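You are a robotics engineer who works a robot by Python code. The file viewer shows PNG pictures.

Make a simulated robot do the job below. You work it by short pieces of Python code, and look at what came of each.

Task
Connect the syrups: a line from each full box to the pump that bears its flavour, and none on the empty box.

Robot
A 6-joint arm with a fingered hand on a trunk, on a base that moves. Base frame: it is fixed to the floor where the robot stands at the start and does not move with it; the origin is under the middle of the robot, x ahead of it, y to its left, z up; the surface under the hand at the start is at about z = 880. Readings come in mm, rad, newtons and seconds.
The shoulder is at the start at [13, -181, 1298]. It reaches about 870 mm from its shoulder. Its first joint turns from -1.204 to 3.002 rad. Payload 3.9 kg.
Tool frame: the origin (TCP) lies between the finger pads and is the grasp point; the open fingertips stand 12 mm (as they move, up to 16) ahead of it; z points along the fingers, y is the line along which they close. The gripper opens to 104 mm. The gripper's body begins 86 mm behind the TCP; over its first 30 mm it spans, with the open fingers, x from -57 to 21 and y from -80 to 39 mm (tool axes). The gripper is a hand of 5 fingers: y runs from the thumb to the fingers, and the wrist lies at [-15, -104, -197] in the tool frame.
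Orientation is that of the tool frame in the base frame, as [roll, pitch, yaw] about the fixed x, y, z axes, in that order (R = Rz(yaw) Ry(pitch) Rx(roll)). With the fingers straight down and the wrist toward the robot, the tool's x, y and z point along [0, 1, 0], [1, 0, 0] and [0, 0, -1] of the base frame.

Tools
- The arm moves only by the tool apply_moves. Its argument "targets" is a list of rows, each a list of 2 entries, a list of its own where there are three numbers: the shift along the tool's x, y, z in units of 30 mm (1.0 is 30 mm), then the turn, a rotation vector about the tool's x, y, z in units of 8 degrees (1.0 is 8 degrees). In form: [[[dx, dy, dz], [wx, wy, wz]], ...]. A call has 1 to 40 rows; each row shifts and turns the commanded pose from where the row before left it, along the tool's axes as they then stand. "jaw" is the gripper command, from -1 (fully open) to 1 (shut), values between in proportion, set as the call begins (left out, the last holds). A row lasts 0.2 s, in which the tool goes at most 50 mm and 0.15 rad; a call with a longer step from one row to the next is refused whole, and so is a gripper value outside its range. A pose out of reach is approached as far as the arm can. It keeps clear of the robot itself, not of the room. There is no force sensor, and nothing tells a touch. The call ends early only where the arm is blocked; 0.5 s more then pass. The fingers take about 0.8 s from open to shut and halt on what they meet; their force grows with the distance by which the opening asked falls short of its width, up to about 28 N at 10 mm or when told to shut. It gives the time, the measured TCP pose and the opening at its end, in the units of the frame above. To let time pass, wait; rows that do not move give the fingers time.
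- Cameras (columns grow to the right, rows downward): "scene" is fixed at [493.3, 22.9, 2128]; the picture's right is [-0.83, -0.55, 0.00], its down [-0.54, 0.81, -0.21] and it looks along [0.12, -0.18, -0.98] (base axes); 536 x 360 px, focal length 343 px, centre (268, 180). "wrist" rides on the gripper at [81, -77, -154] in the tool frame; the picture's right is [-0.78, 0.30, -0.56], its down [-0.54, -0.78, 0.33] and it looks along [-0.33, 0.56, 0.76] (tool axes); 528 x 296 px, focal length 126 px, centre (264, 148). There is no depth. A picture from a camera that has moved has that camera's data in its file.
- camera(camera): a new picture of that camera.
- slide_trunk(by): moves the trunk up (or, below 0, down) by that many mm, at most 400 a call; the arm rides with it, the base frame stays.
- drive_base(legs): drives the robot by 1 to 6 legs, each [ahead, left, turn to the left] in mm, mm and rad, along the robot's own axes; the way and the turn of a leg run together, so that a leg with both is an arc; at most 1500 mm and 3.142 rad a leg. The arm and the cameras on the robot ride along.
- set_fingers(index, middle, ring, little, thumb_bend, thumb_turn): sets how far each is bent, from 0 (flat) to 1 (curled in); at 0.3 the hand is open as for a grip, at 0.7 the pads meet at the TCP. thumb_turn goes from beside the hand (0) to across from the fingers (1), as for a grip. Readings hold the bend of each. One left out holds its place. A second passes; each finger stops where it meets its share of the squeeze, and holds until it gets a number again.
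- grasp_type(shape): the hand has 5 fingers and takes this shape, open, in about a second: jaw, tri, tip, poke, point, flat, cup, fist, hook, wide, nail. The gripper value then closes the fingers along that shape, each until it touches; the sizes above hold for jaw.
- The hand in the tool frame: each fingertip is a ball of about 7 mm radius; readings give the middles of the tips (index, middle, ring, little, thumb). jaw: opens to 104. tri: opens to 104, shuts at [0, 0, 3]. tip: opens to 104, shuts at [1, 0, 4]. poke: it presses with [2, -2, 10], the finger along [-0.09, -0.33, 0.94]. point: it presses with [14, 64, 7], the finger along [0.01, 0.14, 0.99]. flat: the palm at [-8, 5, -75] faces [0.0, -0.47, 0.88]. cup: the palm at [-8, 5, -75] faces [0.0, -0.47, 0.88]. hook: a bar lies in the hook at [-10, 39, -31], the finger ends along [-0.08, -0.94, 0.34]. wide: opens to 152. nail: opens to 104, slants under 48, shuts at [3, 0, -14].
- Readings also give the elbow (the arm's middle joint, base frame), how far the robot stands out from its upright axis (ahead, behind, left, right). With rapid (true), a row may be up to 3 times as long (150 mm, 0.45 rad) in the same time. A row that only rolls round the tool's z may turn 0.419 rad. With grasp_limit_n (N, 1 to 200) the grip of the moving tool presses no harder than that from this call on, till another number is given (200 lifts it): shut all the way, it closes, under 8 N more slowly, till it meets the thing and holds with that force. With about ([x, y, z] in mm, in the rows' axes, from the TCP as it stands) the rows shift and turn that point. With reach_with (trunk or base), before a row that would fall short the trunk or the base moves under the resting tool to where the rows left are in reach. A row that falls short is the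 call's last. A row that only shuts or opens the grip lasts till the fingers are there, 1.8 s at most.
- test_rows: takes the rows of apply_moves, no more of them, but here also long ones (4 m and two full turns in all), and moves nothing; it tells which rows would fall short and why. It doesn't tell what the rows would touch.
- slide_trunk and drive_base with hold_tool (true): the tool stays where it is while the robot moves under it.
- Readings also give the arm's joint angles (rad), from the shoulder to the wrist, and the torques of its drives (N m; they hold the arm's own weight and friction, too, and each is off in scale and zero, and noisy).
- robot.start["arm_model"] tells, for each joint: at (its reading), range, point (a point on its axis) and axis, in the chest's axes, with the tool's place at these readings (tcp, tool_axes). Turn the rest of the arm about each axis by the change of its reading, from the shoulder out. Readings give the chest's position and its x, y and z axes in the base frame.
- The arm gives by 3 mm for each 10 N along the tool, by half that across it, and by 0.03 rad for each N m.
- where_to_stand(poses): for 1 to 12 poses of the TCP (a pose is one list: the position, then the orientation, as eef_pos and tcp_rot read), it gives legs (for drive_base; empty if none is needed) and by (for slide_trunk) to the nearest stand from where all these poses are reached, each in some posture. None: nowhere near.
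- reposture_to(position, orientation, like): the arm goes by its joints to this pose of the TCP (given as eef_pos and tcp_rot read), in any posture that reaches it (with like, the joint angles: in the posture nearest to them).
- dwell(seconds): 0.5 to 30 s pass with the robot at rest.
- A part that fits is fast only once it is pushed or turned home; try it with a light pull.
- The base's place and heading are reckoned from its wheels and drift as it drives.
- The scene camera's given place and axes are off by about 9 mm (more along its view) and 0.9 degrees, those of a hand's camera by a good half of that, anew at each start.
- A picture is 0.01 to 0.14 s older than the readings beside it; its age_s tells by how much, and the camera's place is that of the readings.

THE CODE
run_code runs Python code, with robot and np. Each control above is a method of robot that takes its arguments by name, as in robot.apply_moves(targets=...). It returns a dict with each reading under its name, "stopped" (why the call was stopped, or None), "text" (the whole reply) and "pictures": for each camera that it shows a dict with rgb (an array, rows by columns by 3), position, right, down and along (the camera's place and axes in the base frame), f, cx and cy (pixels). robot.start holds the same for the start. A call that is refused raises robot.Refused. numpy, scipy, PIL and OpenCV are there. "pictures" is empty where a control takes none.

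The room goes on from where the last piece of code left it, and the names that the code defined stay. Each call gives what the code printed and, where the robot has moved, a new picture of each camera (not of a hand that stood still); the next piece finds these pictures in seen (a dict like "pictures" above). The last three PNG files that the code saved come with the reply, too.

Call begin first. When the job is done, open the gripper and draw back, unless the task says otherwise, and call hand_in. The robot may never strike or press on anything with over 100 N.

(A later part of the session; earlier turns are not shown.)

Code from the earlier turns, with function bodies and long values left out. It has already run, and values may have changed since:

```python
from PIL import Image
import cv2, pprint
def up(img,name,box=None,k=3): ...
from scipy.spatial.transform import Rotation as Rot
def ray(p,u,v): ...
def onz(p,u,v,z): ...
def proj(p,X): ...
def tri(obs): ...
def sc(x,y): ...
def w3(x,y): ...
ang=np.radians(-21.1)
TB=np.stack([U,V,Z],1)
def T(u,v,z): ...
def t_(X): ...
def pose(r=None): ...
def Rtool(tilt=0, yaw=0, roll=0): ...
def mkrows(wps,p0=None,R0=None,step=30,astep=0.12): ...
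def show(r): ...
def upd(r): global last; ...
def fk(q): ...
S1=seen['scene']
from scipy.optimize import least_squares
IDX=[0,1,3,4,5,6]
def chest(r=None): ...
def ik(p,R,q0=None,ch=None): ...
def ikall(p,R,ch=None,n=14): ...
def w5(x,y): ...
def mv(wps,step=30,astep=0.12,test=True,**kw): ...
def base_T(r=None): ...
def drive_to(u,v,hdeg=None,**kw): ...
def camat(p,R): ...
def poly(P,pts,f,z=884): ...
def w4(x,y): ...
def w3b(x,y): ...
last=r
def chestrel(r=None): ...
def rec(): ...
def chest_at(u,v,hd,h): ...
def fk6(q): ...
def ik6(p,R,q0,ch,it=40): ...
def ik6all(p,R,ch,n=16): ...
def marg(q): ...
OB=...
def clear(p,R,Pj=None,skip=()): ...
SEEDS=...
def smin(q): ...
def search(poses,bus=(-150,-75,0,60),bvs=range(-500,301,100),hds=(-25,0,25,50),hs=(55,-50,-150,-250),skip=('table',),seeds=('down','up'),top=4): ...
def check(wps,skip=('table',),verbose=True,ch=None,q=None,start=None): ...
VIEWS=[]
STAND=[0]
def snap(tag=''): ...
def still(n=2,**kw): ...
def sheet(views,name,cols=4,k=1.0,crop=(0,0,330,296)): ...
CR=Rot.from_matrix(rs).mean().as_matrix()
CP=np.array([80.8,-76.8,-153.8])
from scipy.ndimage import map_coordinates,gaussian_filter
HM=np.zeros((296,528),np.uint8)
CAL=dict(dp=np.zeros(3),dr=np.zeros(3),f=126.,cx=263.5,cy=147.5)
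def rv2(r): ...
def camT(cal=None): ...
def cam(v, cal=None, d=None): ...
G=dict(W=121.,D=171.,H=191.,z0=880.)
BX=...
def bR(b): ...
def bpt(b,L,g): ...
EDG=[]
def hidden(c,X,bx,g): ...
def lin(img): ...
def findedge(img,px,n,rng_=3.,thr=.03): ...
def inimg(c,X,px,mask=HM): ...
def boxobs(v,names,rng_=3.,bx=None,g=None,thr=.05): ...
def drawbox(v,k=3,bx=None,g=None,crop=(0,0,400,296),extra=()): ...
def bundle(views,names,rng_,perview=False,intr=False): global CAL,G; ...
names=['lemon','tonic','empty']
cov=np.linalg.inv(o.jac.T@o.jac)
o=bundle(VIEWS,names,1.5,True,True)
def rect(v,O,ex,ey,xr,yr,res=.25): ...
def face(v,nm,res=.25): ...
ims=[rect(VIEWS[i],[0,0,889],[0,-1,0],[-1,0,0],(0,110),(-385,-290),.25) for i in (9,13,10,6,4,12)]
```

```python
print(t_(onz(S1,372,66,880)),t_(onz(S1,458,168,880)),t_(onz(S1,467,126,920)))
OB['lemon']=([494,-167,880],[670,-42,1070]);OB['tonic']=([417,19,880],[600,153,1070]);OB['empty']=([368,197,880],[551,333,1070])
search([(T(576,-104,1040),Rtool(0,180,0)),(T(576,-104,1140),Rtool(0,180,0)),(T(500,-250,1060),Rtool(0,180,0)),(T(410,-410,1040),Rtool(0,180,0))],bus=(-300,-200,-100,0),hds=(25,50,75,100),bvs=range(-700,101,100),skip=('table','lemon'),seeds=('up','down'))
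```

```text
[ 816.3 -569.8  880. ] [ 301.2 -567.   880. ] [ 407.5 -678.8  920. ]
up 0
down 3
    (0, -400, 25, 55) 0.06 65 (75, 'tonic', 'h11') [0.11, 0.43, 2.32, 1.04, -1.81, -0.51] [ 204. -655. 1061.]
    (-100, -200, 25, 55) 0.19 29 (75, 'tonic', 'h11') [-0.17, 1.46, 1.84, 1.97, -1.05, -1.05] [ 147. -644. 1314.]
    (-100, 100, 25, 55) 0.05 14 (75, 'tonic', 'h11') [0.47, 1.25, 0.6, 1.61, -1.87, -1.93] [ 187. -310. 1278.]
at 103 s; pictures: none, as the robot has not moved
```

```python
for yw,tl in [(180,0),(180,-20),(180,20),(0,0),(0,20),(0,35)]:
    print('==',yw,tl)
    search([(T(576,-104,1040),Rtool(tl,yw,0)),(T(576,-104,1100),Rtool(tl,yw,0)),(T(500,-200,1060),Rtool(tl,yw,0))],bus=(-300,-200,-100,0),hds=(-25,0,25,50,75,100),bvs=range(-700,301,100),hs=(55,-50,-150),skip=('table','lemon'),seeds=('up','down'),top=2)
```

```text
== 180 0
up 6
    (-100, -300, 50, -50) 0.18 62 (75, 'tonic', 'h11') [-0.39, 1.91, 1.55, -0.58, 0.74, 2.04] [ 336. -541. 1338.]
    (0, -600, 75, -50) 0.13 62 (75, 'tonic', 'h11') [-0.52, 2.14, 1.58, -0.62, 0.41, 2.58] [ 477. -581. 1385.]
down 23
    (0, -600, 75, 55) 0.54 82 (75, 'tonic', 'h11') [0.37, 0.67, 1.79, 0.8, -1.46, -0.09] [ 405. -568. 1125.]
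    (-100, -300, 50, 55) 0.35 82 (75, 'tonic', 'h11') [0.23, 0.97, 1.8, 1.33, -1.35, -0.47] [ 301. -525. 1182.]
== 180 -20
up 11
    (0, 300, 0, -50) 0.12 75 (75, 'tonic', 'h11') [-0.91, 2.14, 0.92, 0.15, 1.34, 0.58] [ 184. -157. 1329.]
    (0, 200, 0, -50) 0.08 95 (75, 'tonic', 'h11') [-0.68, 2.13, 1.35, -0.0, 1.02, 0.74] [ 161. -257. 1363.]
down 63
    (-200, -300, 50, -50) 0.44 80 (75, 'tonic', 'h11') [0.54, 0.97, 1.72, 1.13, -1.43, -0.64] [ 235. -485. 1100.]
    (-100, -600, 75, -50) 0.44 72 (75, 'tonic', 'h11') [0.61, 0.75, 1.73, 0.64, -1.56, -0.31] [ 337. -532. 1063.]
== 180 20
up 0
down 11
    (0, -400, 50, 55) 0.24 84 (62, 'p1', 'h0') [0.43, 0.56, 1.78, 1.22, -1.7, -0.22] [ 373. -507. 1115.]
    (0, -300, 50, 55) 0.21 69 (62, 'p1', 'h0') [0.09, 1.09, 1.94, 1.66, -1.3, -0.25] [ 397. -560. 1207.]
== 0 0
up 5
    (-100, 200, 25, -50) 0.0 71 (58, 'tonic', 'h5') [-0.41, 2.02, 1.71, 1.42, -1.48, 2.31] [ 201. -185. 1365.]
    (-100, 300, 25, -50) 0.21 39 (58, 'tonic', 'h5') [-0.24, 1.74, 1.5, 1.17, -1.57, 2.01] [ 173. -128. 1296.]
down 8
    (0, 300, 0, 55) 0.18 110 (58, 'tonic', 'h5') [0.64, 0.4, 1.32, -0.31, -1.83, 1.24] [ 218.   -8. 1129.]
    (-100, 300, 25, 55) 0.21 58 (58, 'tonic', 'h5') [0.3, 1.01, 1.27, 0.31, -1.78, 1.63] [ 179.  -76. 1197.]
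== 0 20
up 3
    (-200, 300, 25, -150) 0.15 60 (57, 'tonic', 'h5') [-0.17, 1.94, 1.36, 1.25, -1.29, 2.11] [ 102.  -96. 1250.]
    (-200, -100, 50, -150) 0.01 59 (57, 'tonic', 'h5') [0.02, 1.95, 1.89, 1.38, -1.86, 2.85] [ 226. -346. 1264.]
down 33
    (-100, 200, 0, 55) 0.35 89 (57, 'tonic', 'h5') [0.68, 0.15, 1.27, -0.5, -1.57, 1.52] [ 143.  -29. 1121.]
    (-100, 300, 0, 55) 0.52 73 (57, 'tonic', 'h5') [0.73, 0.35, 1.12, -0.32, -1.45, 1.48] [ 143.    8. 1145.]
== 0 35
up 4
    (-200, 200, 25, -150) 0.12 51 (53, 'tonic', 'h5') [0.01, 1.77, 1.77, 0.88, -1.46, 2.53] [  85. -221. 1205.]
    (-300, -100, 50, -150) 0.0 61 (53, 'tonic', 'h5') [-0.27, 2.08, 1.65, 1.24, -1.5, 2.93] [ 142. -298. 1283.]
down 58
    (-200, 0, 25, 55) 0.41 76 (53, 'tonic', 'h5') [0.54, 0.26, 1.36, -0.58, -1.6, 2.0] [  96. -154. 1097.]
    (-200, 100, 25, 55) 0.45 92 (53, 'tonic', 'h5') [0.42, 0.52, 1.43, -0.32, -1.56, 2.02] [  89. -143. 1107.]
at 103 s; pictures: none, as the robot has not moved
```

```python
w=[(T(300,-60,1230),Rtool(0,120,0))];print(check(w)[:3])
r=mv(w)
upd(robot.slide_trunk(by=float(last['trunk travel left (down, up)'][1]-2)))
drive_to(-100,-330,55);STAND[0]+=1
print(last['trunk travel left (down, up)'],chestrel())
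for P in [(576,-104,1140),(576,-104,1040),(500,-250,1060),(420,-420,1040),(560,-420,1040)]:
    print(P,[(np.round(q,2).tolist(),round(marg(q),2),round(smin(q))) for q,Pj in ik6all(T(*P),Rtool(0,180,0),chest())])
check([(T(520,-200,1180),Rtool(0,150,0)),(T(576,-104,1140),Rtool(0,180,0))])
```

```text
check ok True margin 0.33 sv 61 (103, 'tonic', 'h11', [337.0, -51.0, 1107.0]) q [0.17, 2.09, 2.06, 1.58, -1.03, 0.94] elbow [  57. -398. 1414.]
(True, np.float64(0.32747334486054), (103, 'tonic', 'h11', [337.0, -51.0, 1107.0]))
t 106.2 stopped None T [ 300.   -59.3 1231.3] w 20.0 q [0.155, 2.135, 0.0, 2.059, 1.609, -0.997, 0.949] elbowT [  49.6 -394.5 1424.2]
t 108.1 stopped None T [ 299.9  -61.4 1334.9] w 20.0 q [0.084, 2.183, 0.0, 2.035, 1.641, -0.944, 0.944] elbowT [  45.9 -392.9 1544.3]
t 112.1 stopped None T [ 511.3 -219.5 1335.7] w 20.0 q [0.084, 2.187, 0.0, 2.033, 1.644, -0.942, 0.941] elbowT [ 280.3 -570.6 1541.1]
base [-103.8 -328.6   54.8]
[-454.0, 3.0] (array([ -28.,   -7., 1351.]), array([0., 0., 0.]))
(576, -104, 1140) [([0.89, 0.61, 1.27, 0.93, -1.71, -0.65], np.float64(0.3), 93), ([-0.97, 2.35, 1.15, 0.32, 0.74, 1.57], np.float64(0.18), 98), ([0.93, 0.73, 0.88, -2.14, 1.57, 2.16], np.float64(0.43), 98)]
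(576, -104, 1040) [([0.74, 0.58, 1.19, 0.92, -1.52, -0.75], np.float64(0.49), 92), ([0.79, 0.7, 0.78, -2.1, 1.39, 2.03], np.float64(0.62), 91)]
(500, -250, 1060) [([-0.18, 1.4, 1.46, -1.19, 0.93, 2.19], np.float64(0.81), 19)]
(420, -420, 1040) []
(560, -420, 1040) []
check ok False margin 0.00 sv 24 (82, 'lemon', 'h11', [576.0, -104.0, 1140.0]) q [-0.97, 2.57, 0.91, 2.86, -0.92, -1.28] elbow [ 342. -327. 1484.]
at 112 s; pictures: scene, wrist
```

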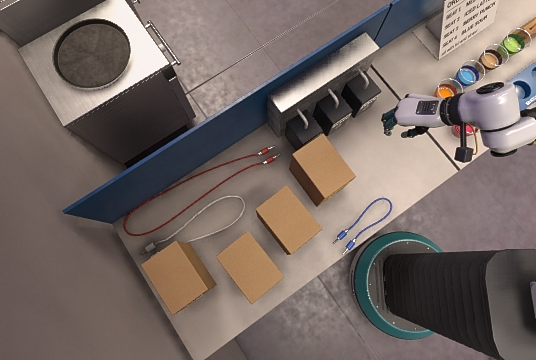

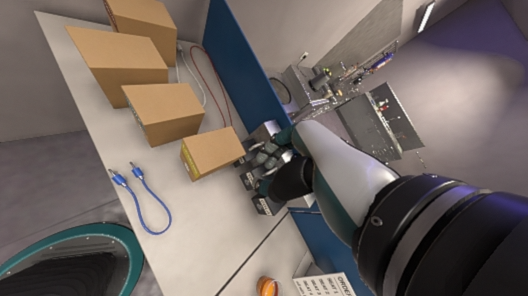

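```python
OB['cups']=([370,-1100,880],[620,-630,1010])
SEEDS['down']=[.8,.3,1.,.3,-1.4,0]
search([(T(576,-104,1040),Rtool(0,180,0)),(T(576,-104,1120),Rtool(0,180,0)),(T(520,-250,1060),Rtool(0,180,0)),(T(500,-440,1040),Rtool(0,180,0)),(T(500,-440,1120),Rtool(0,180,0))],bus=(-200,-150,-100,-50,0),hds=(25,37,50,62,75,90),bvs=range(-900,-399,50),hs=(55,0),skip=('table','lemon'),seeds=('down',),top=8)
```

```text
down 7
    (0, -400, 25, 55) 0.1 65 (67, 'cups', 'elbow') [0.44, 0.64, 2.07, 1.32, -1.83, -0.48] [ 298. -677. 1129.]
    (0, -450, 37, 55) 0.16 50 (75, 'tonic', 'h11') [0.17, 1.11, 2.19, 1.49, -1.36, -0.3] [ 340. -788. 1217.]
    (-50, -400, 37, 55) 0.22 40 (75, 'tonic', 'h11') [0.12, 1.31, 1.99, 1.7, -1.22, -0.53] [ 292. -766. 1276.]
    (0, -450, 37, 0) 0.04 46 (72, 'cups', 'elbow') [0.32, 1.18, 2.2, 1.6, -1.42, -0.23] [ 356. -787. 1190.]
    (0, -550, 50, 55) 0.27 12 (75, 'tonic', 'h11') [-0.05, 1.43, 2.24, 1.46, -0.97, -0.04] [ 414. -844. 1310.]
    (-50, -400, 37, 0) 0.11 34 (75, 'tonic', 'h11') [0.25, 1.37, 2.0, 1.79, -1.3, -0.48] [ 300. -765. 1246.]
    (0, -500, 37, 0) 0.1 33 (-5, 'cups', 'elbow') [0.51, 0.73, 2.17, 1.33, -1.82, -0.2] [ 368. -722. 1100.]
at 112 s; pictures: none, as the robot has not moved
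```

```python
def q7(q): return [float(a) for a in (q[0],q[1],0,q[2],q[3],q[4],q[5])]
def repost(p,R,seed):
    q,e,Pj=ik6(p,R,seed,chest());print('target q',np.round(q,2).tolist(),'e %.1f'%e,'m %.2f'%marg(q))
    q0=np.array(last['joint angles'])[IDX];c,Cm=chest();cl=(999,)
    for a in np.linspace(0,1,25):
        pp,RR,P,A=fk6(q0+(q-q0)*a);cl=min(cl,clear(Cm@pp+c,Cm@RR,t_(P@Cm.T+c)))
    print('joint-line clearance',cl)
    if e>1 or cl[0]<30: print('not moved');return None
    return upd(robot.reposture_to(position=list(map(float,p)),orientation=list(map(float,Rot.from_matrix(R).as_euler('xyz'))),like=q7(q)))
r=repost(T(560,-150,1200),Rtool(0,180,0),[0.89,0.61,1.27,0.93,-1.71,-0.65])
if r:
    r=upd(robot.grasp_type(shape='wide'));r=still(3,jaw=-1);print(r['fingertips'])
    check([(T(576,-104,1120),Rtool(0,180,0)),(T(576,-104,1040),Rtool(0,180,0))],skip=('lemon',))
```

```text
target q [0.85, 0.77, 1.48, 1.12, -1.81, -0.49] e 0.0 m 0.20
joint-line clearance (142, 'lemon', 'h12')
t 116.5 stopped None T [ 560.  -150.3 1199.5] w 20.0 q [0.852, 0.766, 0.0, 1.491, 1.115, -1.817, -0.48] elbowT [ 356.5 -397.  1218.4]
t 117.4 stopped None T [ 560.  -150.6 1199.3] w 148.8 q [0.852, 0.768, 0.0, 1.491, 1.115, -1.817, -0.478] elbowT [ 356.5 -397.  1218.4]
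t 118.2 stopped None T [ 560.  -150.7 1199.4] w 152.0 q [0.85, 0.768, 0.0, 1.491, 1.115, -1.817, -0.478] elbowT [ 355.  -395.4 1217.1]
[[6.0, 81.9, -15.1], [-10.6, 83.0, -13.0], [-27.6, 83.0, -17.2], [-45.7, 78.2, -38.1], [0.7, -83.5, -15.4]]
check ok True margin 0.23 sv 92 (75, 'tonic', 'h11', [576.0, -104.0, 1040.0]) q [0.74, 0.59, 1.19, 0.93, -1.51, -0.76] elbow [ 322. -358. 1168.]
at 118 s; pictures: scene, wrist
```

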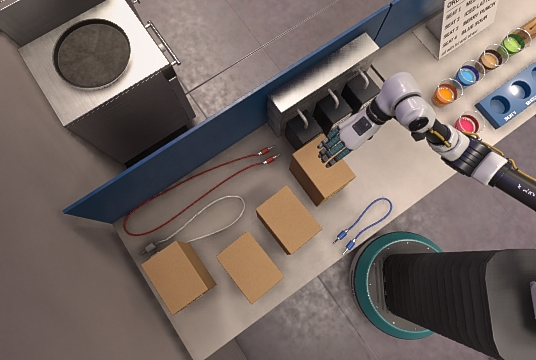

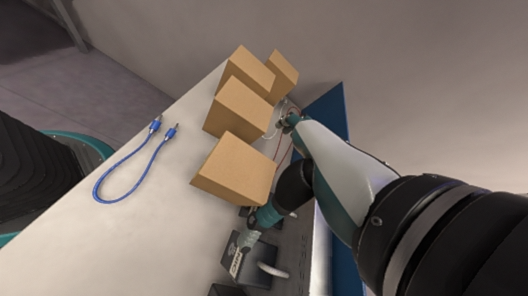

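```python
OFF=np.zeros(3)
def T(u,v,z): return TB@np.array([u,v,z],float)+OFF
def t_(X): return (np.asarray(X,float)-OFF)@TB
def fixT(v): v['pT']=t_(v['p']);v['RT']=TB.T@v['R']
for v in VIEWS: fixT(v)
def cam(v,cal=None,d=None):
    cal=cal or CAL;cp,cr=camT(cal)
    if d is None: d=v.get('d',np.zeros(6))
    R=rv2(d[3:])@v['RT'];p=v['pT']+d[:3];M=R@cr
    return dict(position=p+R@cp,right=M[:,0],down=M[:,1],along=M[:,2],f=cal['f'],cx=cal['cx'],cy=cal['cy'],p=p,R=R)
def snap(tag=''):
    r=robot.camera(camera='wrist');w=dict(r['pictures']['wrist'])
    M=Rot.from_matrix(np.stack([w['right'],w['down'],w['along']],1)).as_matrix()
    w['R']=M@CR.T;w['p']=w['position']-w['R']@CP;w['stand']=STAND[0];w['tag']=tag;w['q']=last['joint angles'];w['tips']=last['fingertips'];w['pose']=pose();w['chest']=chest()
    fixT(w);VIEWS.append(w);return w
def rob(r): return np.sign(r)*np.sqrt(np.log1p(r*r))
def localize(views,fixed,free=(),rngs=(7,4,2.5,1.5),apply=True,prior=(8,8,.01)):
    # planar correction about first view's tcp + per-view noise + free boxes
    global TB,OFF,ang
    n=len(views);x=np.zeros(3+6*n+3*len(free));c0=views[0]['pT'].copy();b0={k:BX[k].copy() for k in free}
    def ds(x):
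        Rz=rv2([0,0,x[2]*.01]);out=[]
        for i,v in enumerate(views):
            e=x[3+6*i:9+6*i]*[1,1,1,.01,.01,.01]
            out.append(np.r_[Rz@(v['pT']-c0)+c0+[x[0],x[1],0]-v['pT']+e[:3],e[3:]+[0,0,x[2]*.01]])
        return out
    def bxs(x): return {**BX,**{k:b0[k]+x[3+6*n+3*i:6+6*n+3*i]*[1,1,.01] for i,k in enumerate(free)}}
    for rg in rngs:
        for v,d in zip(views,ds(x)): v['d']=d
        BX.update(bxs(x))
        obs=[boxobs(v,list(fixed)+list(free),rg) for v in views]
        def f(x):
            res=[];bx=bxs(x)
            for v,ob,d in zip(views,obs,ds(x)):
                c=cam(v,None,d)
                for nm,L,e,nn in ob: res.append(rob(((proj(c,bpt(bx[nm],L,G))-e)*nn).sum(1)/max(.5,rg/4)))
            res.append(x[:3]/[prior[0],prior[1],prior[2]*100]);res.append((x[3:3+6*n].reshape(-1,6)/[.6,.6,.6,.16,.16,.16]).ravel());res.append(x[3+6*n:]/50)
            return np.concatenate(res)
        x=least_squares(f,x,method='lm').x
    for v,d in zip(views,ds(x)): v['d']=d
    BX.update(bxs(x))
    rr=np.concatenate([((proj(cam(v),bpt(BX[nm],L,G))-e)*nn).sum(1) for v,ob in zip(views,obs) for nm,L,e,nn in ob])
    print('loc n',len(rr),'med %.2f'%np.median(np.abs(rr)),'corr',x[:2],'yaw %.2f'%np.degrees(x[2]*.01),{k:(BX[k][:2].round(1).tolist(),round(float(np.degrees(BX[k][2])),1)) for k in free})
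    if apply: applycorr(x[0],x[1],x[2]*.01,c0,views)
    return x
def applycorr(du,dv,dy,c0,views):
    global TB,OFF,ang
    true=[(cam(v)['p'],cam(v)['R']) for v in views]
    Rz=rv2([0,0,dy]);c0b=T(*c0);TB=TB@Rz.T;ang=ang-dy;OFF=c0b-TB@(c0+[du,dv,0])
    for v,(p,R) in zip(views,true):
        fixT(v);v['d']=np.r_[p-v['pT'],cv2.Rodrigues(R@v['RT'].T)[0].ravel()]
def sv(im,name='a.png'): Image.fromarray(im).save(name)
v1=snap()
localize([v1],['lemon','tonic','empty'])
r=mv([(T(576,-104.5,1100),Rtool(0,180,0))])
v2=snap()
localize([v1,v2],['lemon','tonic','empty'])
sv(np.hstack([drawbox(v1,3,crop=(80,20,340,296)),drawbox(v2,3,crop=(80,20,340,296))]))
print(t_(pose()[0]),last['joint torques'])
```

```text
loc n 153 med 0.15 corr [ 3.6 -2.8] yaw 0.07 {}
t 119.6 stopped None T [ 575.4 -104.2 1100.4] w 152.0 q [0.799, 0.6, 0.0, 1.299, 0.925, -1.639, -0.651] elbowT [ 333.2 -355.8 1180.8]
loc n 299 med 0.16 corr [-1.1  0.6] yaw -0.03 {}
[ 574.4 -103.6 1100.4] [21.28, 10.36, -0.35, 4.91, -0.26, 0.54, 0.05]
at 120 s; pictures: scene, wrist, a.png
```

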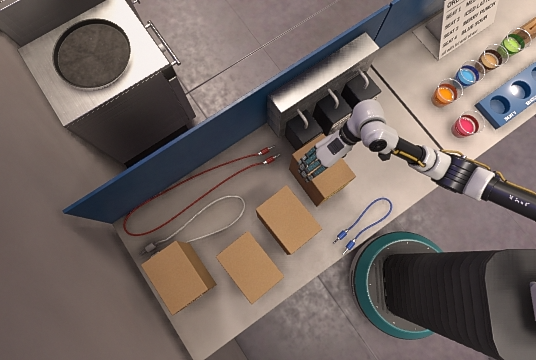

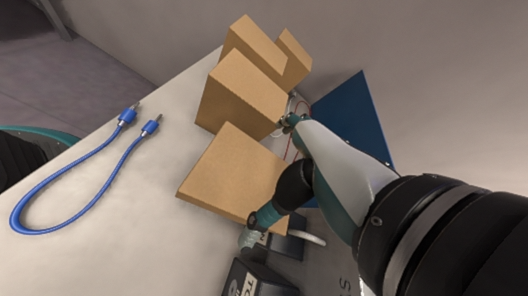

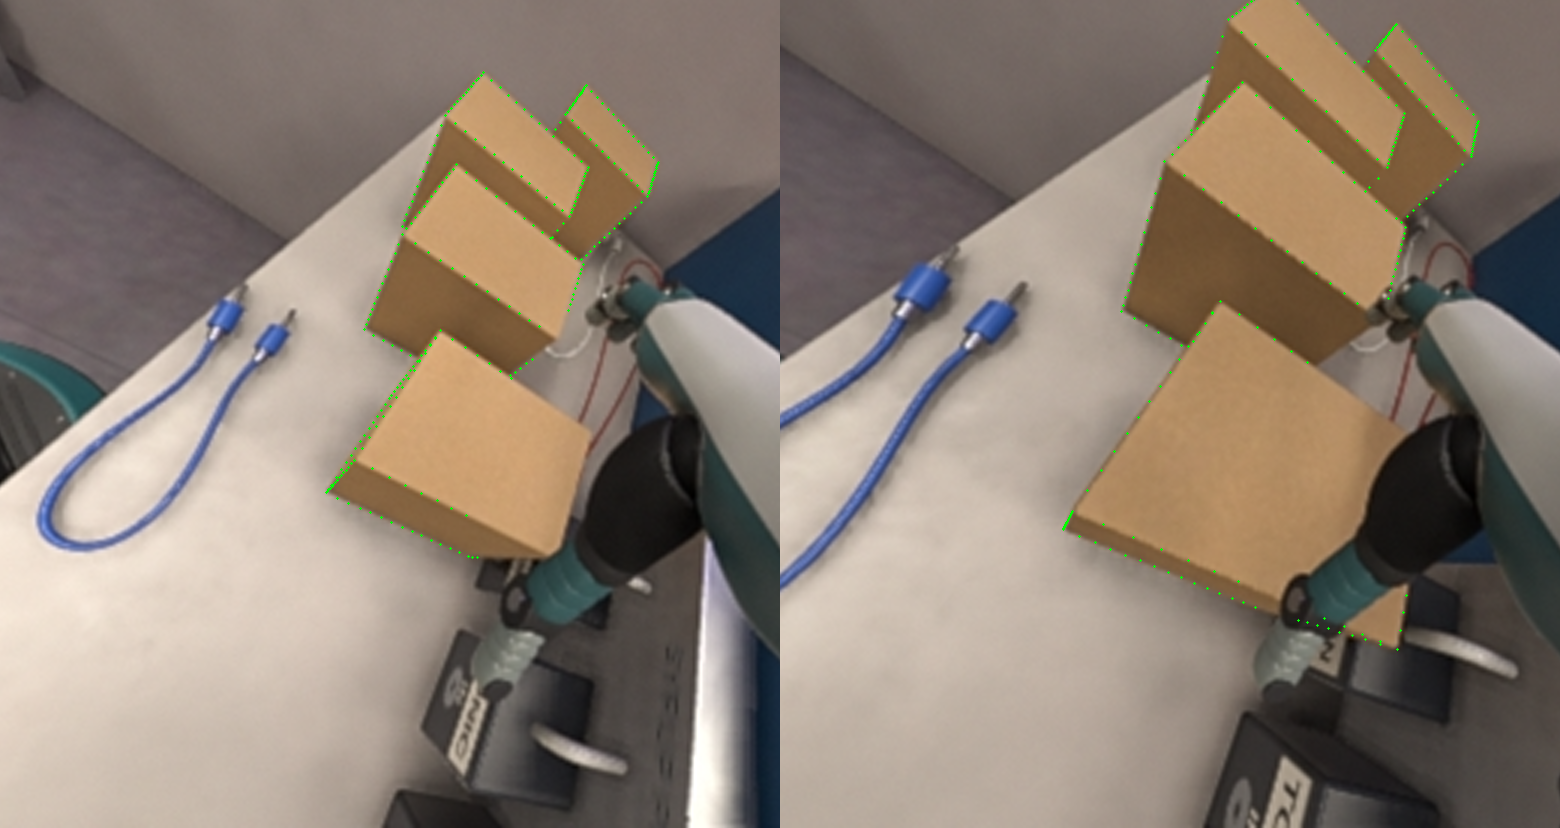

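```python
r=mv([(T(576,-104.8,1047),Rtool(0,180,0))],step=10)
print(r['fingertips'],r['joint torques'])
va=snap()
r=still(1,jaw=1);r=still(3)
print(r['fingertips'],r['bend'],r['joint torques'])
vb=snap()
sv(np.hstack([drawbox(va,3,crop=(80,20,340,296)),drawbox(vb,3,crop=(80,20,340,296))]))
```

```text
t 121.2 stopped None T [ 577.  -105.8 1049.8] w 152.0 q [0.749, 0.578, 0.0, 1.215, 0.911, -1.545, -0.735] elbowT [ 324.4 -356.3 1168.9]
[[6.0, 81.9, -15.1], [-10.6, 83.0, -13.0], [-27.6, 83.0, -17.2], [-45.7, 78.2, -38.1], [0.7, -83.5, -15.4]] [19.69, 8.64, -0.49, 3.82, -0.34, 0.41, -0.15]
t 122.6 stopped None T [ 577.3 -103.6 1049.2] w 135.5 q [0.749, 0.576, 0.0, 1.218, 0.908, -1.545, -0.735] elbowT [ 326.3 -356.5 1169.6]
t 123.7 stopped None T [ 577.8 -104.5 1050.6] w 122.6 q [0.749, 0.579, 0.0, 1.216, 0.922, -1.541, -0.744] elbowT [ 325.  -362.3 1170.9]
[[6.0, 68.9, -3.7], [-10.5, 66.5, 0.2], [-28.3, 67.5, -4.3], [-43.0, 62.7, -22.7], [1.2, -70.8, -4.3]] [0.25, 0.26, 0.25, 0.23, 0.0, 0.98] [17.61, 9.38, -0.56, 3.26, -0.48, 0.05, 0.21]
at 124 s; pictures: scene, wrist, a.png
```

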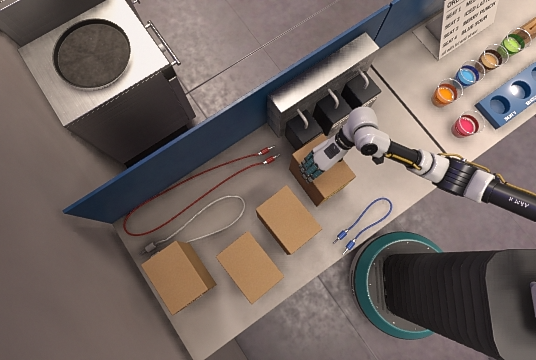

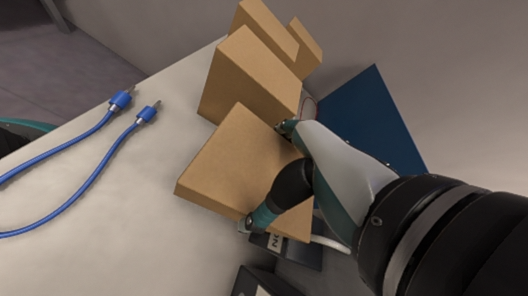

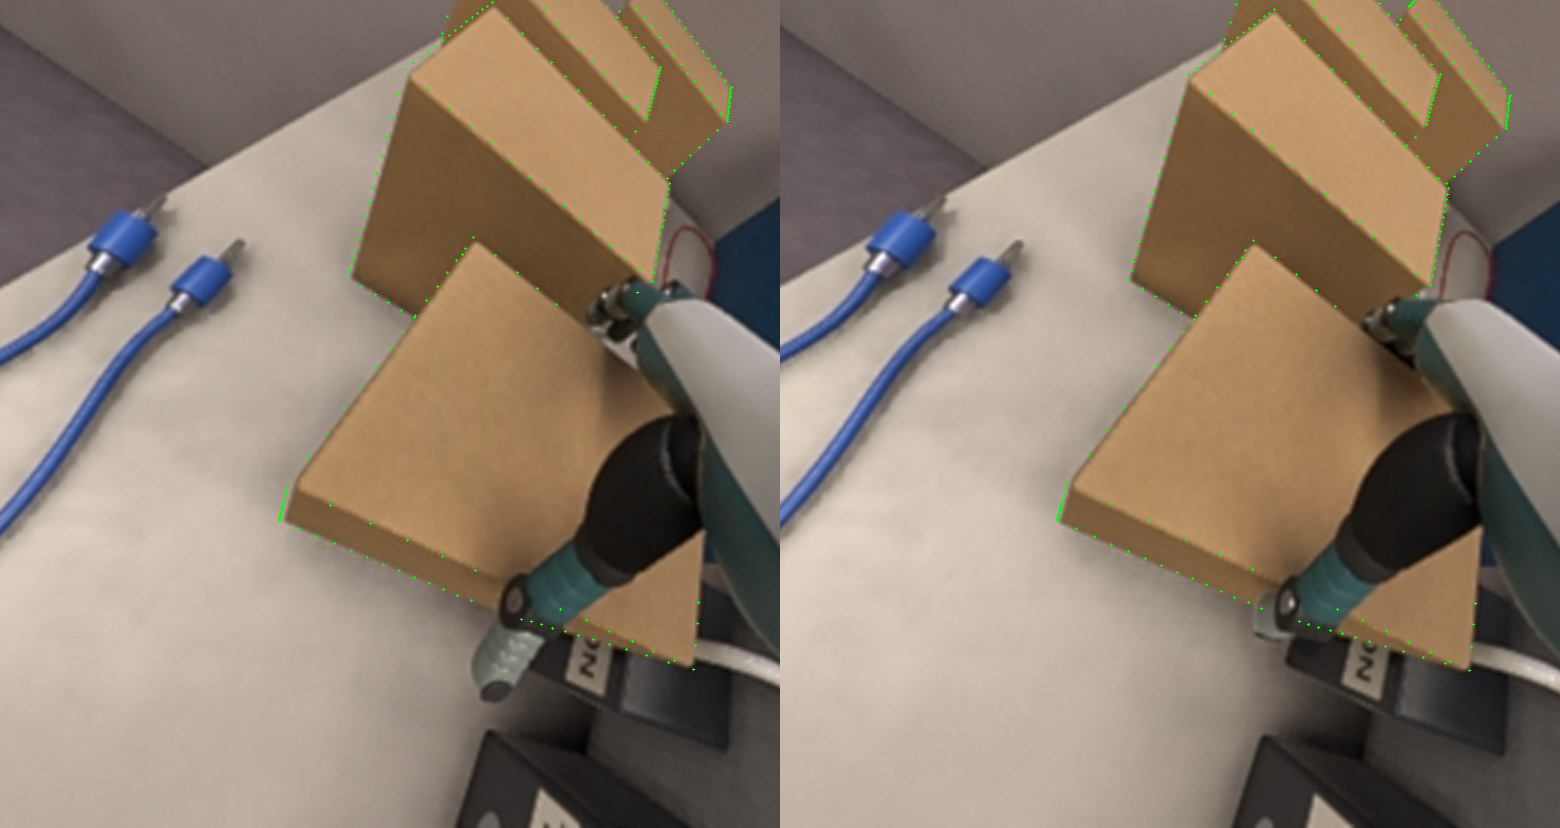

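```python
def rel(d,n=None,step=5,**kw):
    # shift in table axes
    p,R=pose();d=TB@np.asarray(d,float);n=n or max(1,int(np.ceil(np.linalg.norm(d)/step)))
    return upd(robot.apply_moves(targets=[[list(map(float,R.T@d/n/30)),[0,0,0]]]*n,**kw))
r=rel([0,0,6],step=3);print(r['joint torques'],r['fingertips'])
r=rel([0,0,6],step=3);print(r['joint torques'],r['fingertips'])
vc=snap()
sv(np.hstack([drawbox(vb,3,crop=(80,20,340,296)),drawbox(vc,3,crop=(80,20,340,296))]))
```

```text
t 124.7 stopped None T [ 576.8 -102.2 1052.1] w 123.2 q [0.745, 0.585, 0.0, 1.227, 0.93, -1.545, -0.737] elbowT [ 325.5 -358.4 1173.3]
[21.51, 12.29, -0.44, 5.24, -0.7, -0.09, 0.5] [[6.9, 66.8, -3.9], [-10.8, 66.2, 0.6], [-27.7, 65.7, -4.7], [-42.6, 61.6, -21.8], [2.3, -70.8, -3.3]]
t 125.3 stopped None T [ 576.9 -102.3 1052.5] w 122.7 q [0.742, 0.586, 0.0, 1.237, 0.934, -1.55, -0.73] elbowT [ 322.9 -359.3 1170. ]
[28.08, 14.56, -0.48, 7.15, -0.51, 0.2, 0.6] [[6.9, 66.8, -3.9], [-10.8, 66.2, 0.6], [-27.4, 66.8, -4.2], [-43.2, 60.8, -21.7], [2.4, -70.1, -4.0]]
at 125 s; pictures: scene, wrist, a.png
```

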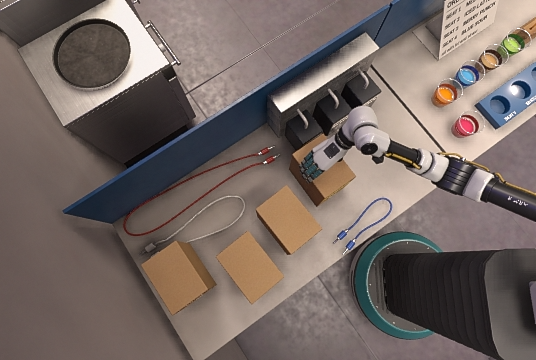

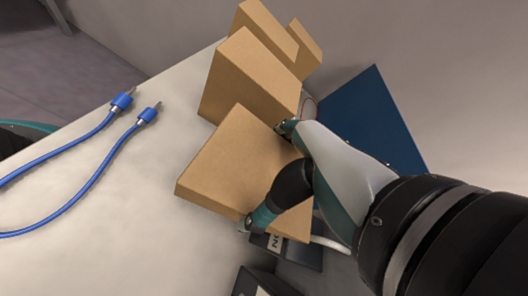

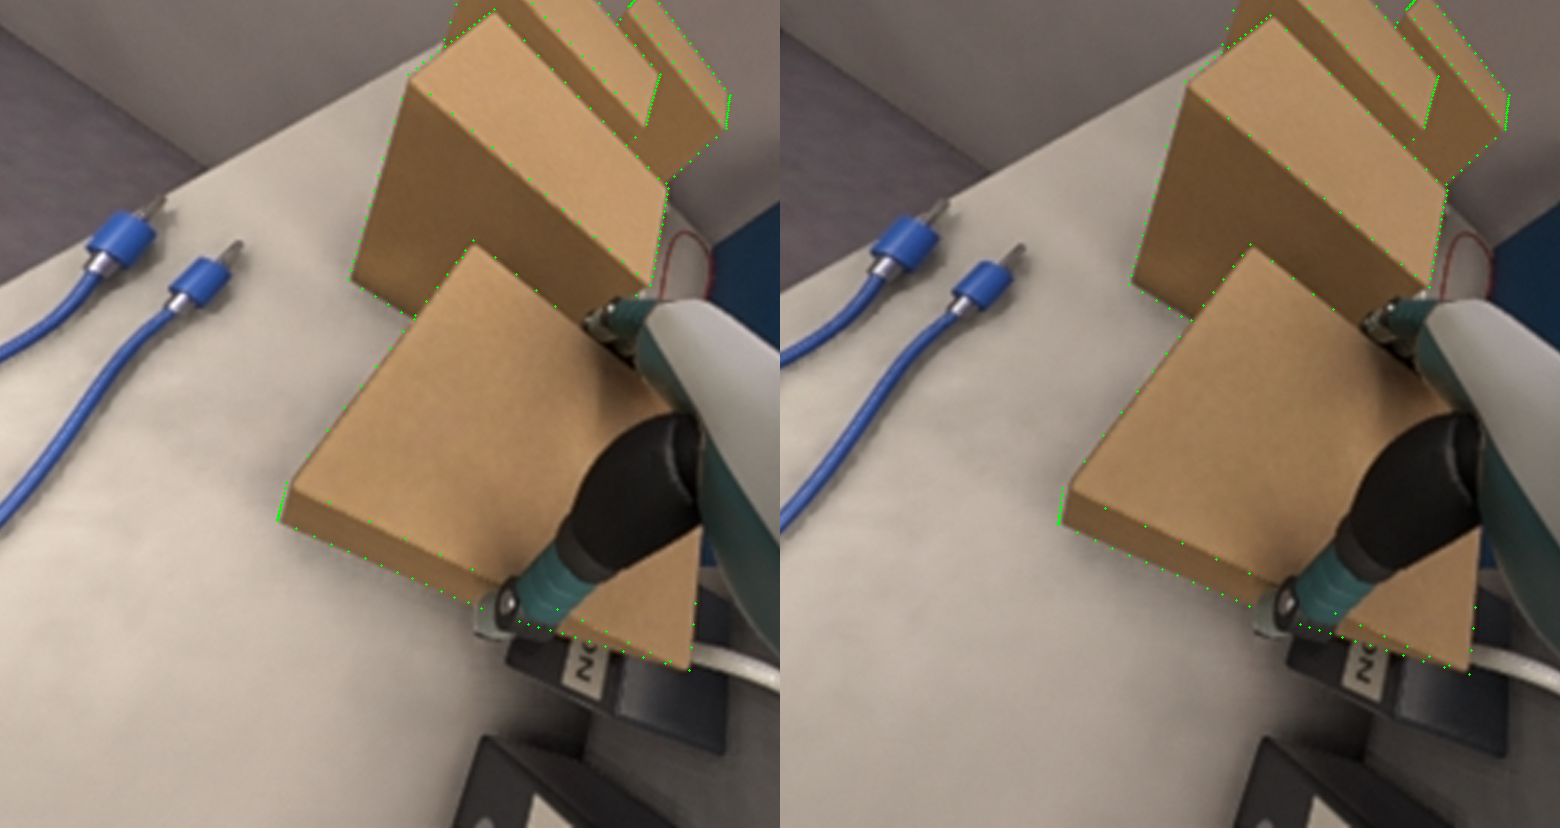

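```python
for i in range(2):
    r=rel([0,0,4],step=2);print(r['joint torques'],r['fingertips'])
vd=snap()
sv(np.hstack([drawbox(vc,3,crop=(80,20,340,296)),drawbox(vd,3,crop=(80,20,340,296))]))
```

```text
t 126.1 stopped None T [ 577.6 -103.1 1053. ] w 122.5 q [0.735, 0.592, 0.0, 1.253, 0.941, -1.555, -0.716] elbowT [ 322.2 -362.8 1169. ]
[32.33, 15.32, -0.5, 8.04, -0.65, 0.4, 0.59] [[6.9, 66.8, -3.9], [-11.8, 66.3, 0.4], [-27.6, 66.2, -3.3], [-43.7, 60.6, -21.0], [2.6, -71.1, -3.6]]
t 126.8 stopped None T [ 576.1 -105.  1055. ] w 119.7 q [0.747, 0.586, 0.0, 1.246, 0.925, -1.574, -0.712] elbowT [ 328.7 -361.1 1169.9]
[35.2, 15.17, -0.5, 9.06, -0.22, 0.75, 0.52] [[6.2, 68.5, -4.2], [-11.8, 67.0, 1.2], [-27.6, 67.1, -2.5], [-42.8, 60.4, -22.0], [0.6, -69.8, -3.5]]
at 127 s; pictures: scene, wrist, a.png
```

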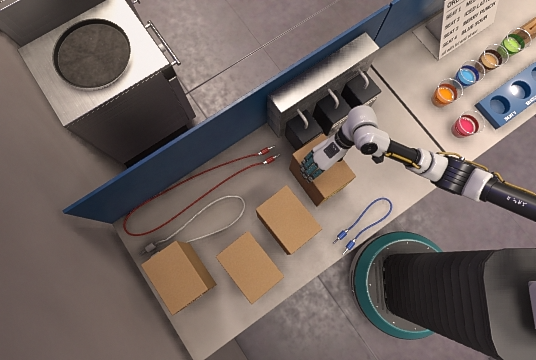

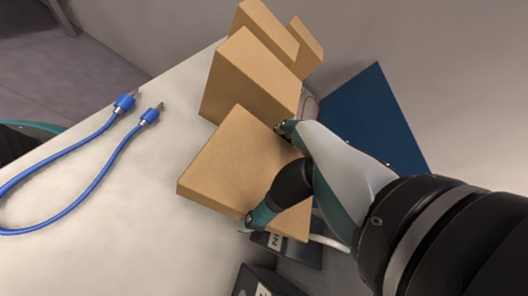

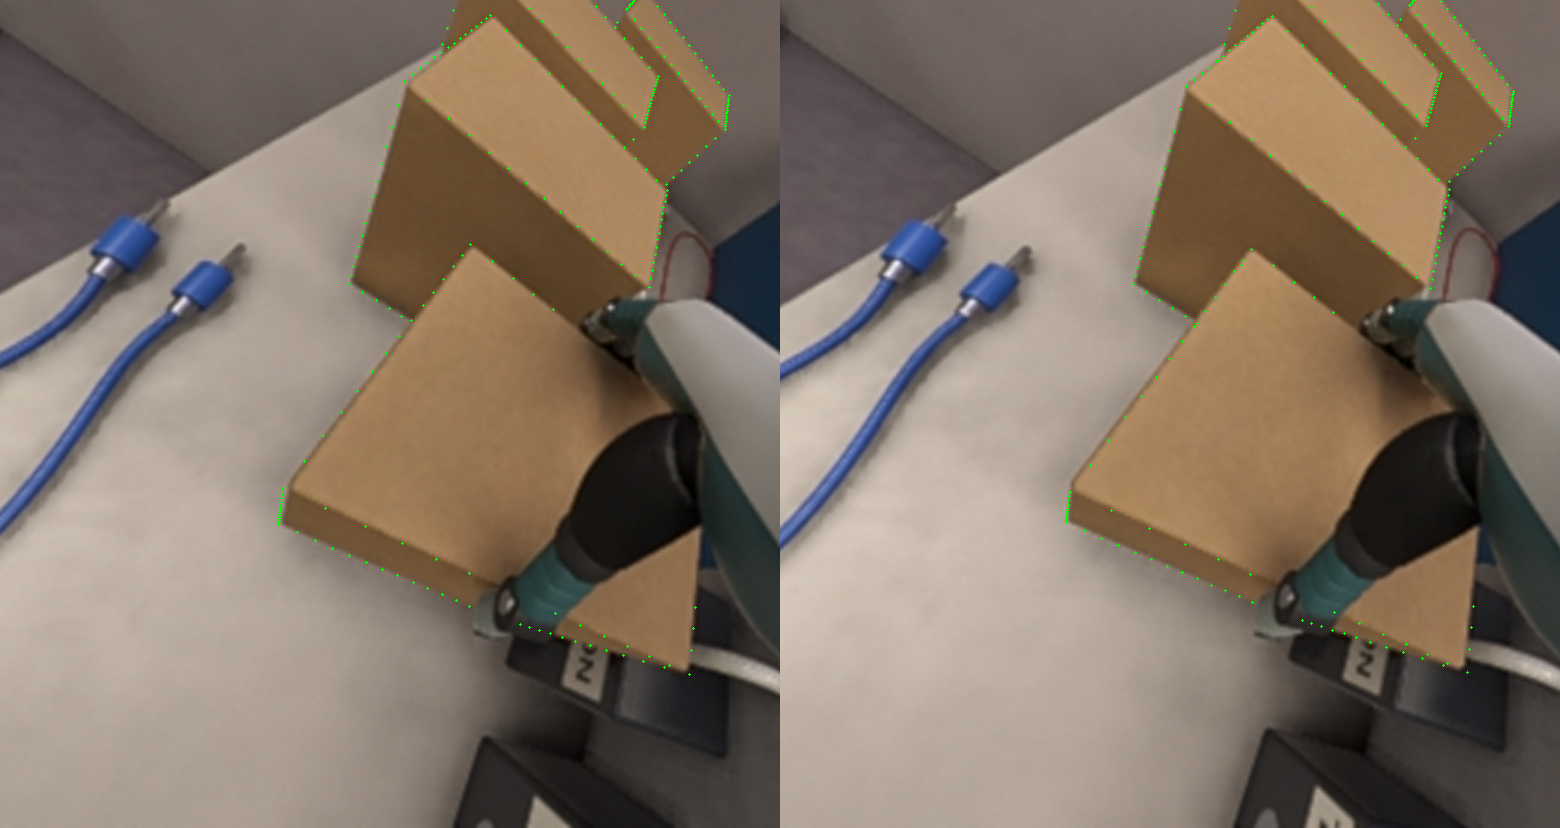

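```python
for i in range(2):
    r=rel([0,0,4],step=2);print(r['joint torques'],r['fingertips'])
ve=snap()
localize([ve],['tonic','empty'],apply=False)
sv(np.hstack([drawbox(vd,3,crop=(80,20,340,296)),drawbox(ve,3,crop=(80,20,340,296))]))
```

```text
t 127.6 stopped None T [ 577.5 -105.  1056.9] w 119.1 q [0.75, 0.585, 0.0, 1.258, 0.911, -1.592, -0.698] elbowT [ 327.3 -357.9 1171.2]
[36.35, 14.6, -0.4, 9.7, 0.27, 0.85, 0.47] [[5.9, 67.3, -3.1], [-11.8, 67.0, 1.2], [-27.3, 66.1, -3.2], [-43.6, 59.2, -20.9], [1.2, -69.9, -3.1]]
t 128.5 stopped None T [ 577.1 -105.2 1065.5] w 118.0 q [0.766, 0.583, 0.0, 1.255, 0.904, -1.606, -0.696] elbowT [ 328.  -357.8 1173. ]
[34.06, 14.5, -0.41, 8.5, -0.1, 1.01, 0.2] [[5.7, 66.5, -2.5], [-12.4, 65.7, 1.1], [-28.5, 64.7, -3.0], [-43.6, 59.2, -20.9], [1.4, -68.0, -2.4]]
loc n 88 med 0.21 corr [-2.3 -0.1] yaw -0.27 {}
at 129 s; pictures: scene, wrist, a.png
```

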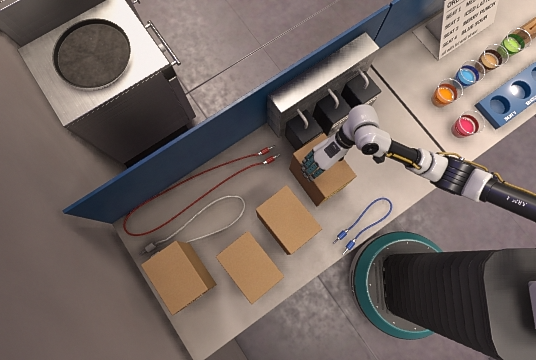

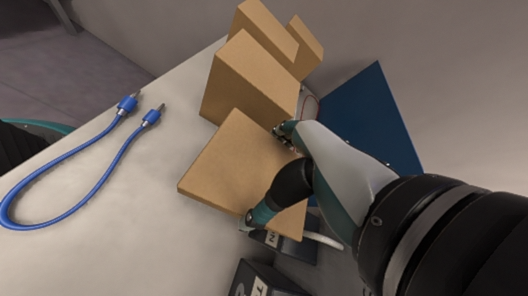

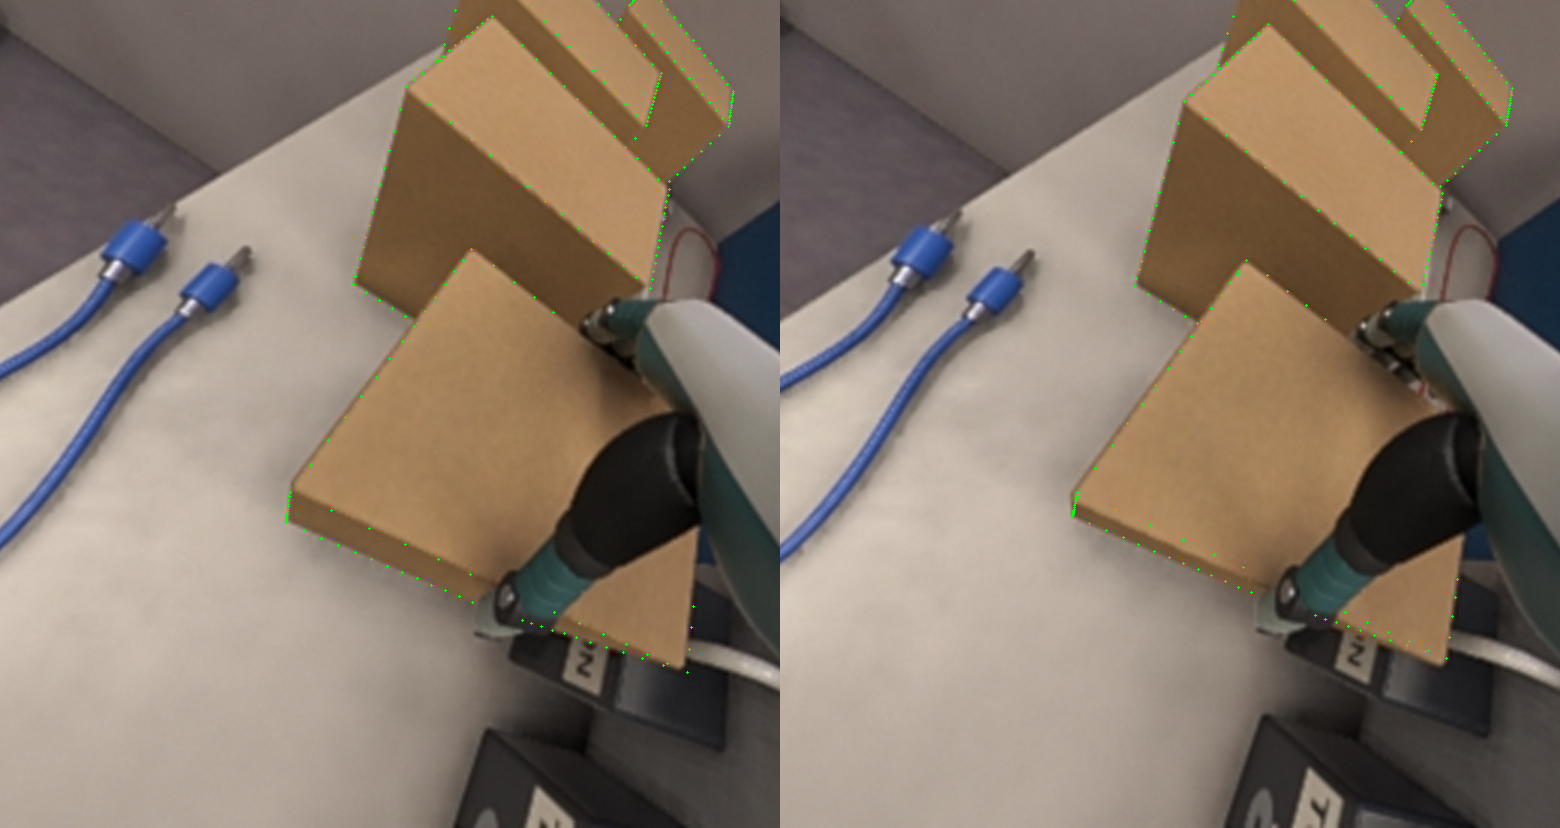

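```python
r=rel([0,0,-16],step=2);print(r['joint torques'],r['fingertips'])
r=still(4,jaw=-1);print(r['joint torques'])
vf=snap()
localize([vf],['tonic','empty'],['lemon'],apply=False,prior=(1,1,.001))
sv(np.hstack([drawbox(ve,3,crop=(80,20,340,296)),drawbox(vf,3,crop=(80,20,340,296))]))
```

```text
t 130.3 stopped None T [ 575.9 -104.3 1062.1] w 117.9 q [0.775, 0.571, 0.0, 1.227, 0.885, -1.593, -0.716] elbowT [ 323.5 -353.4 1173.7]
[17.82, 11.33, -0.54, 3.09, -0.98, -0.15, -0.1] [[5.7, 66.5, -2.5], [-12.4, 65.7, 1.1], [-27.1, 64.9, -2.9], [-43.6, 59.2, -20.9], [0.9, -69.0, -3.5]]
t 132.1 stopped None T [ 577.7 -104.1 1058.9] w 151.7 q [0.757, 0.583, 0.0, 1.237, 0.913, -1.566, -0.716] elbowT [ 323.7 -361.2 1169.9]
[22.1, 10.1, -0.47, 4.78, -0.35, 0.46, 0.01]
loc n 133 med 0.19 corr [ 0.2 -0.2] yaw -0.01 {'lemon': ([494.8, -105.3], -0.6)}
at 132 s; pictures: scene, wrist, a.png
```

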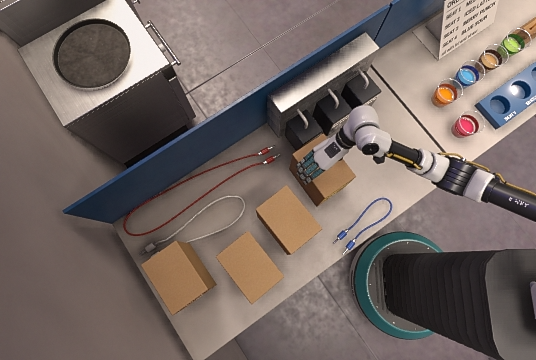

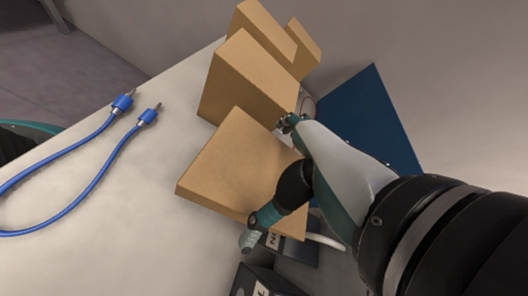

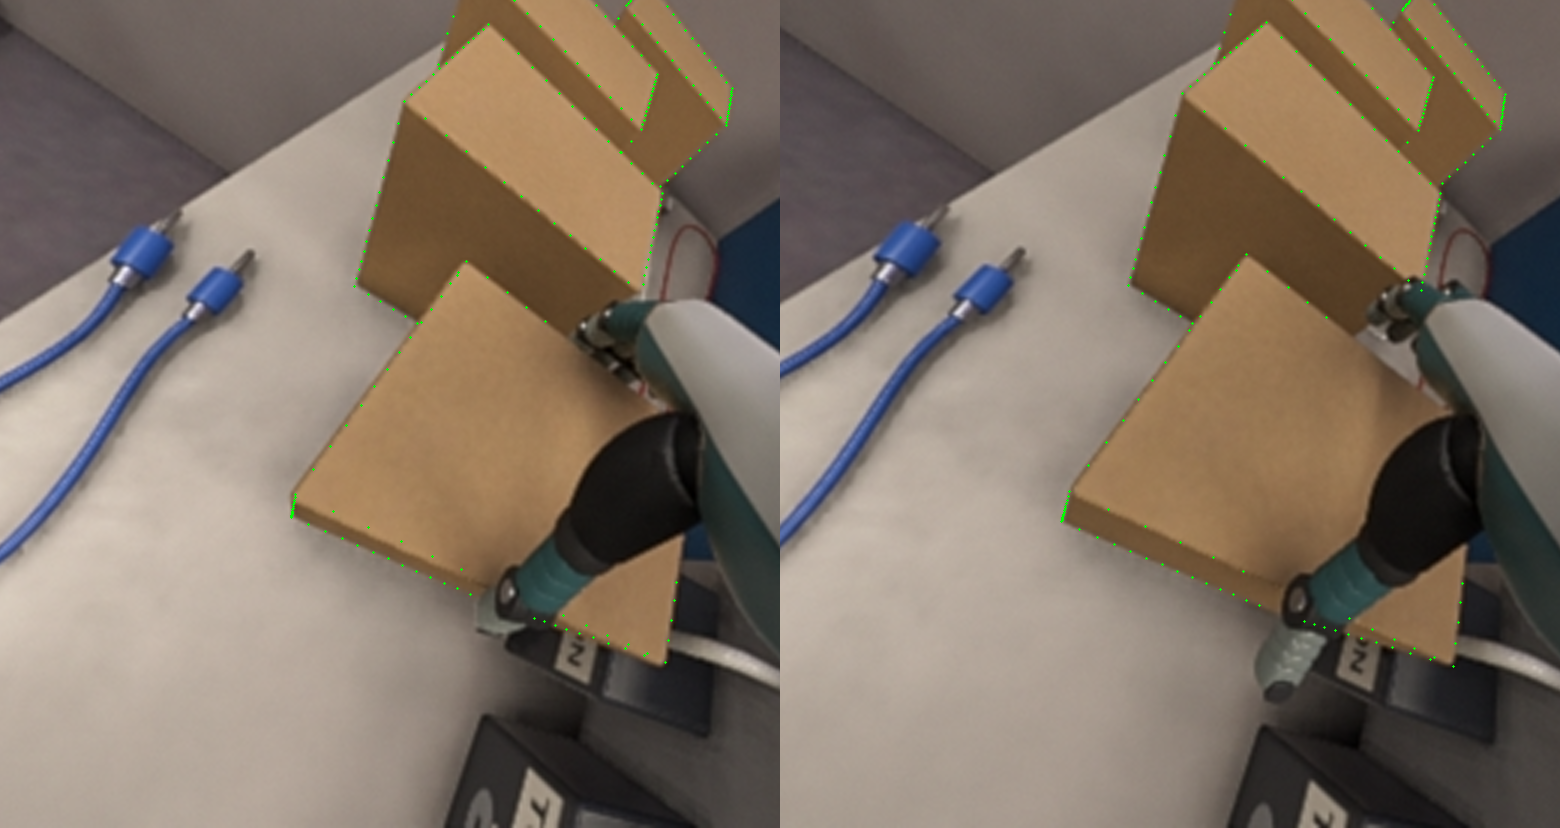

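```python
r=mv([(T(576,-104,1130),Rtool(0,180,0))],step=20)
upd(robot.grasp_type(shape='tip'))
for j in (0.5,0.7,1.0):
    r=still(3,jaw=j);print(j,r['fingertips'],r['grip_width'])
r=still(3,jaw=.45)
for yw in (180,0):
    print(yw)
    search([(T(353,-276,980),Rtool(0,yw,0)),(T(353,-276,892),Rtool(0,yw,0)),(T(365,-490,900),Rtool(0,yw,0))],bus=(-400,-300,-200,-100),hds=(0,25,50,75),bvs=range(-900,101,100),hs=(55,-50,-150),skip=('table',),seeds=('down',),top=4)
```

```text
t 133.4 stopped None T [ 575.1 -103.2 1131. ] w 151.7 q [0.859, 0.6, 0.0, 1.302, 0.915, -1.7, -0.627] elbowT [ 336.5 -351.4 1200.4]
t 134.3 stopped None T [ 575.6 -103.  1130.9] w 97.0 q [0.86, 0.6, 0.0, 1.299, 0.915, -1.698, -0.628] elbowT [ 340.9 -346.8 1196. ]
t 136.7 stopped None T [ 575.6 -103.1 1130.8] w 23.6 q [0.86, 0.6, 0.0, 1.299, 0.915, -1.7, -0.63] elbowT [ 340.9 -346.8 1196. ]
0.5 [[-0.3, 19.2, 3.8], [-8.6, -3.4, -47.1], [-25.5, -6.4, -55.0], [-36.2, -8.6, -60.6], [-0.1, -21.1, 3.1]] 23.6
t 138.1 stopped None T [ 575.6 -103.1 1130.8] w 13.9 q [0.86, 0.6, 0.0, 1.299, 0.915, -1.7, -0.63] elbowT [ 340.9 -346.8 1196. ]
0.7 [[-0.3, 13.8, 3.5], [-8.6, -3.4, -47.1], [-25.3, -7.3, -55.7], [-36.3, -8.0, -62.4], [0.5, -14.4, 3.2]] 13.9
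t 139.9 stopped None T [ 575.6 -103.1 1130.8] w 0.2 q [0.86, 0.6, 0.0, 1.299, 0.915, -1.7, -0.63] elbowT [ 340.9 -346.8 1196. ]
1.0 [[2.2, 3.6, 3.7], [-9.2, -3.3, -52.7], [-25.2, -7.2, -60.8], [-36.2, -7.3, -66.8], [-3.9, -1.9, 2.1]] 0.2
t 141.4 stopped None T [ 575.6 -103.1 1130.8] w 26.2 q [0.86, 0.6, 0.0, 1.299, 0.915, -1.7, -0.63] elbowT [ 340.9 -346.8 1196. ]
180
down 52
    (-200, -600, 50, 55) 0.52 99 (39, 'cups', 'h7') [0.09, 0.66, 1.65, 1.06, -1.21, -0.69] [ 134. -793. 1098.]
    (-200, -500, 50, 55) 0.49 78 (39, 'cups', 'h7') [-0.26, 1.05, 1.73, 1.45, -0.87, -0.74] [ 157. -799. 1190.]
    (-200, -200, 25, 55) 0.36 72 (39, 'cups', 'h7') [0.28, 0.88, 1.12, 1.48, -1.5, -1.51] [  73. -551. 1162.]
    (-100, -800, 75, 55) 0.6 91 (39, 'cups', 'h7') [-0.13, 0.67, 1.86, 0.73, -1.02, -0.1] [ 274. -891. 1096.]
0
down 12
    (-100, 0, 0, 55) 0.15 121 (28, 'lemon', 'h8') [0.38, 0.34, 1.21, -0.32, -1.53, 1.45] [  57. -290. 1078.]
    (-100, 100, 0, 55) 0.14 84 (28, 'lemon', 'h8') [0.5, 0.5, 0.91, -0.2, -1.32, 1.38] [  79. -237. 1116.]
    (-200, -100, 0, 55) 0.1 79 (28, 'lemon', 'h8') [0.72, 0.1, 0.72, -0.57, -1.42, 1.59] [  53. -311. 1128.]
    (-200, 0, 0, -50) 0.04 95 (28, 'lemon', 'h8') [0.82, 0.3, 0.92, -0.42, -1.58, 1.34] [  66. -276. 1045.]
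at 141 s; pictures: scene, wrist
```

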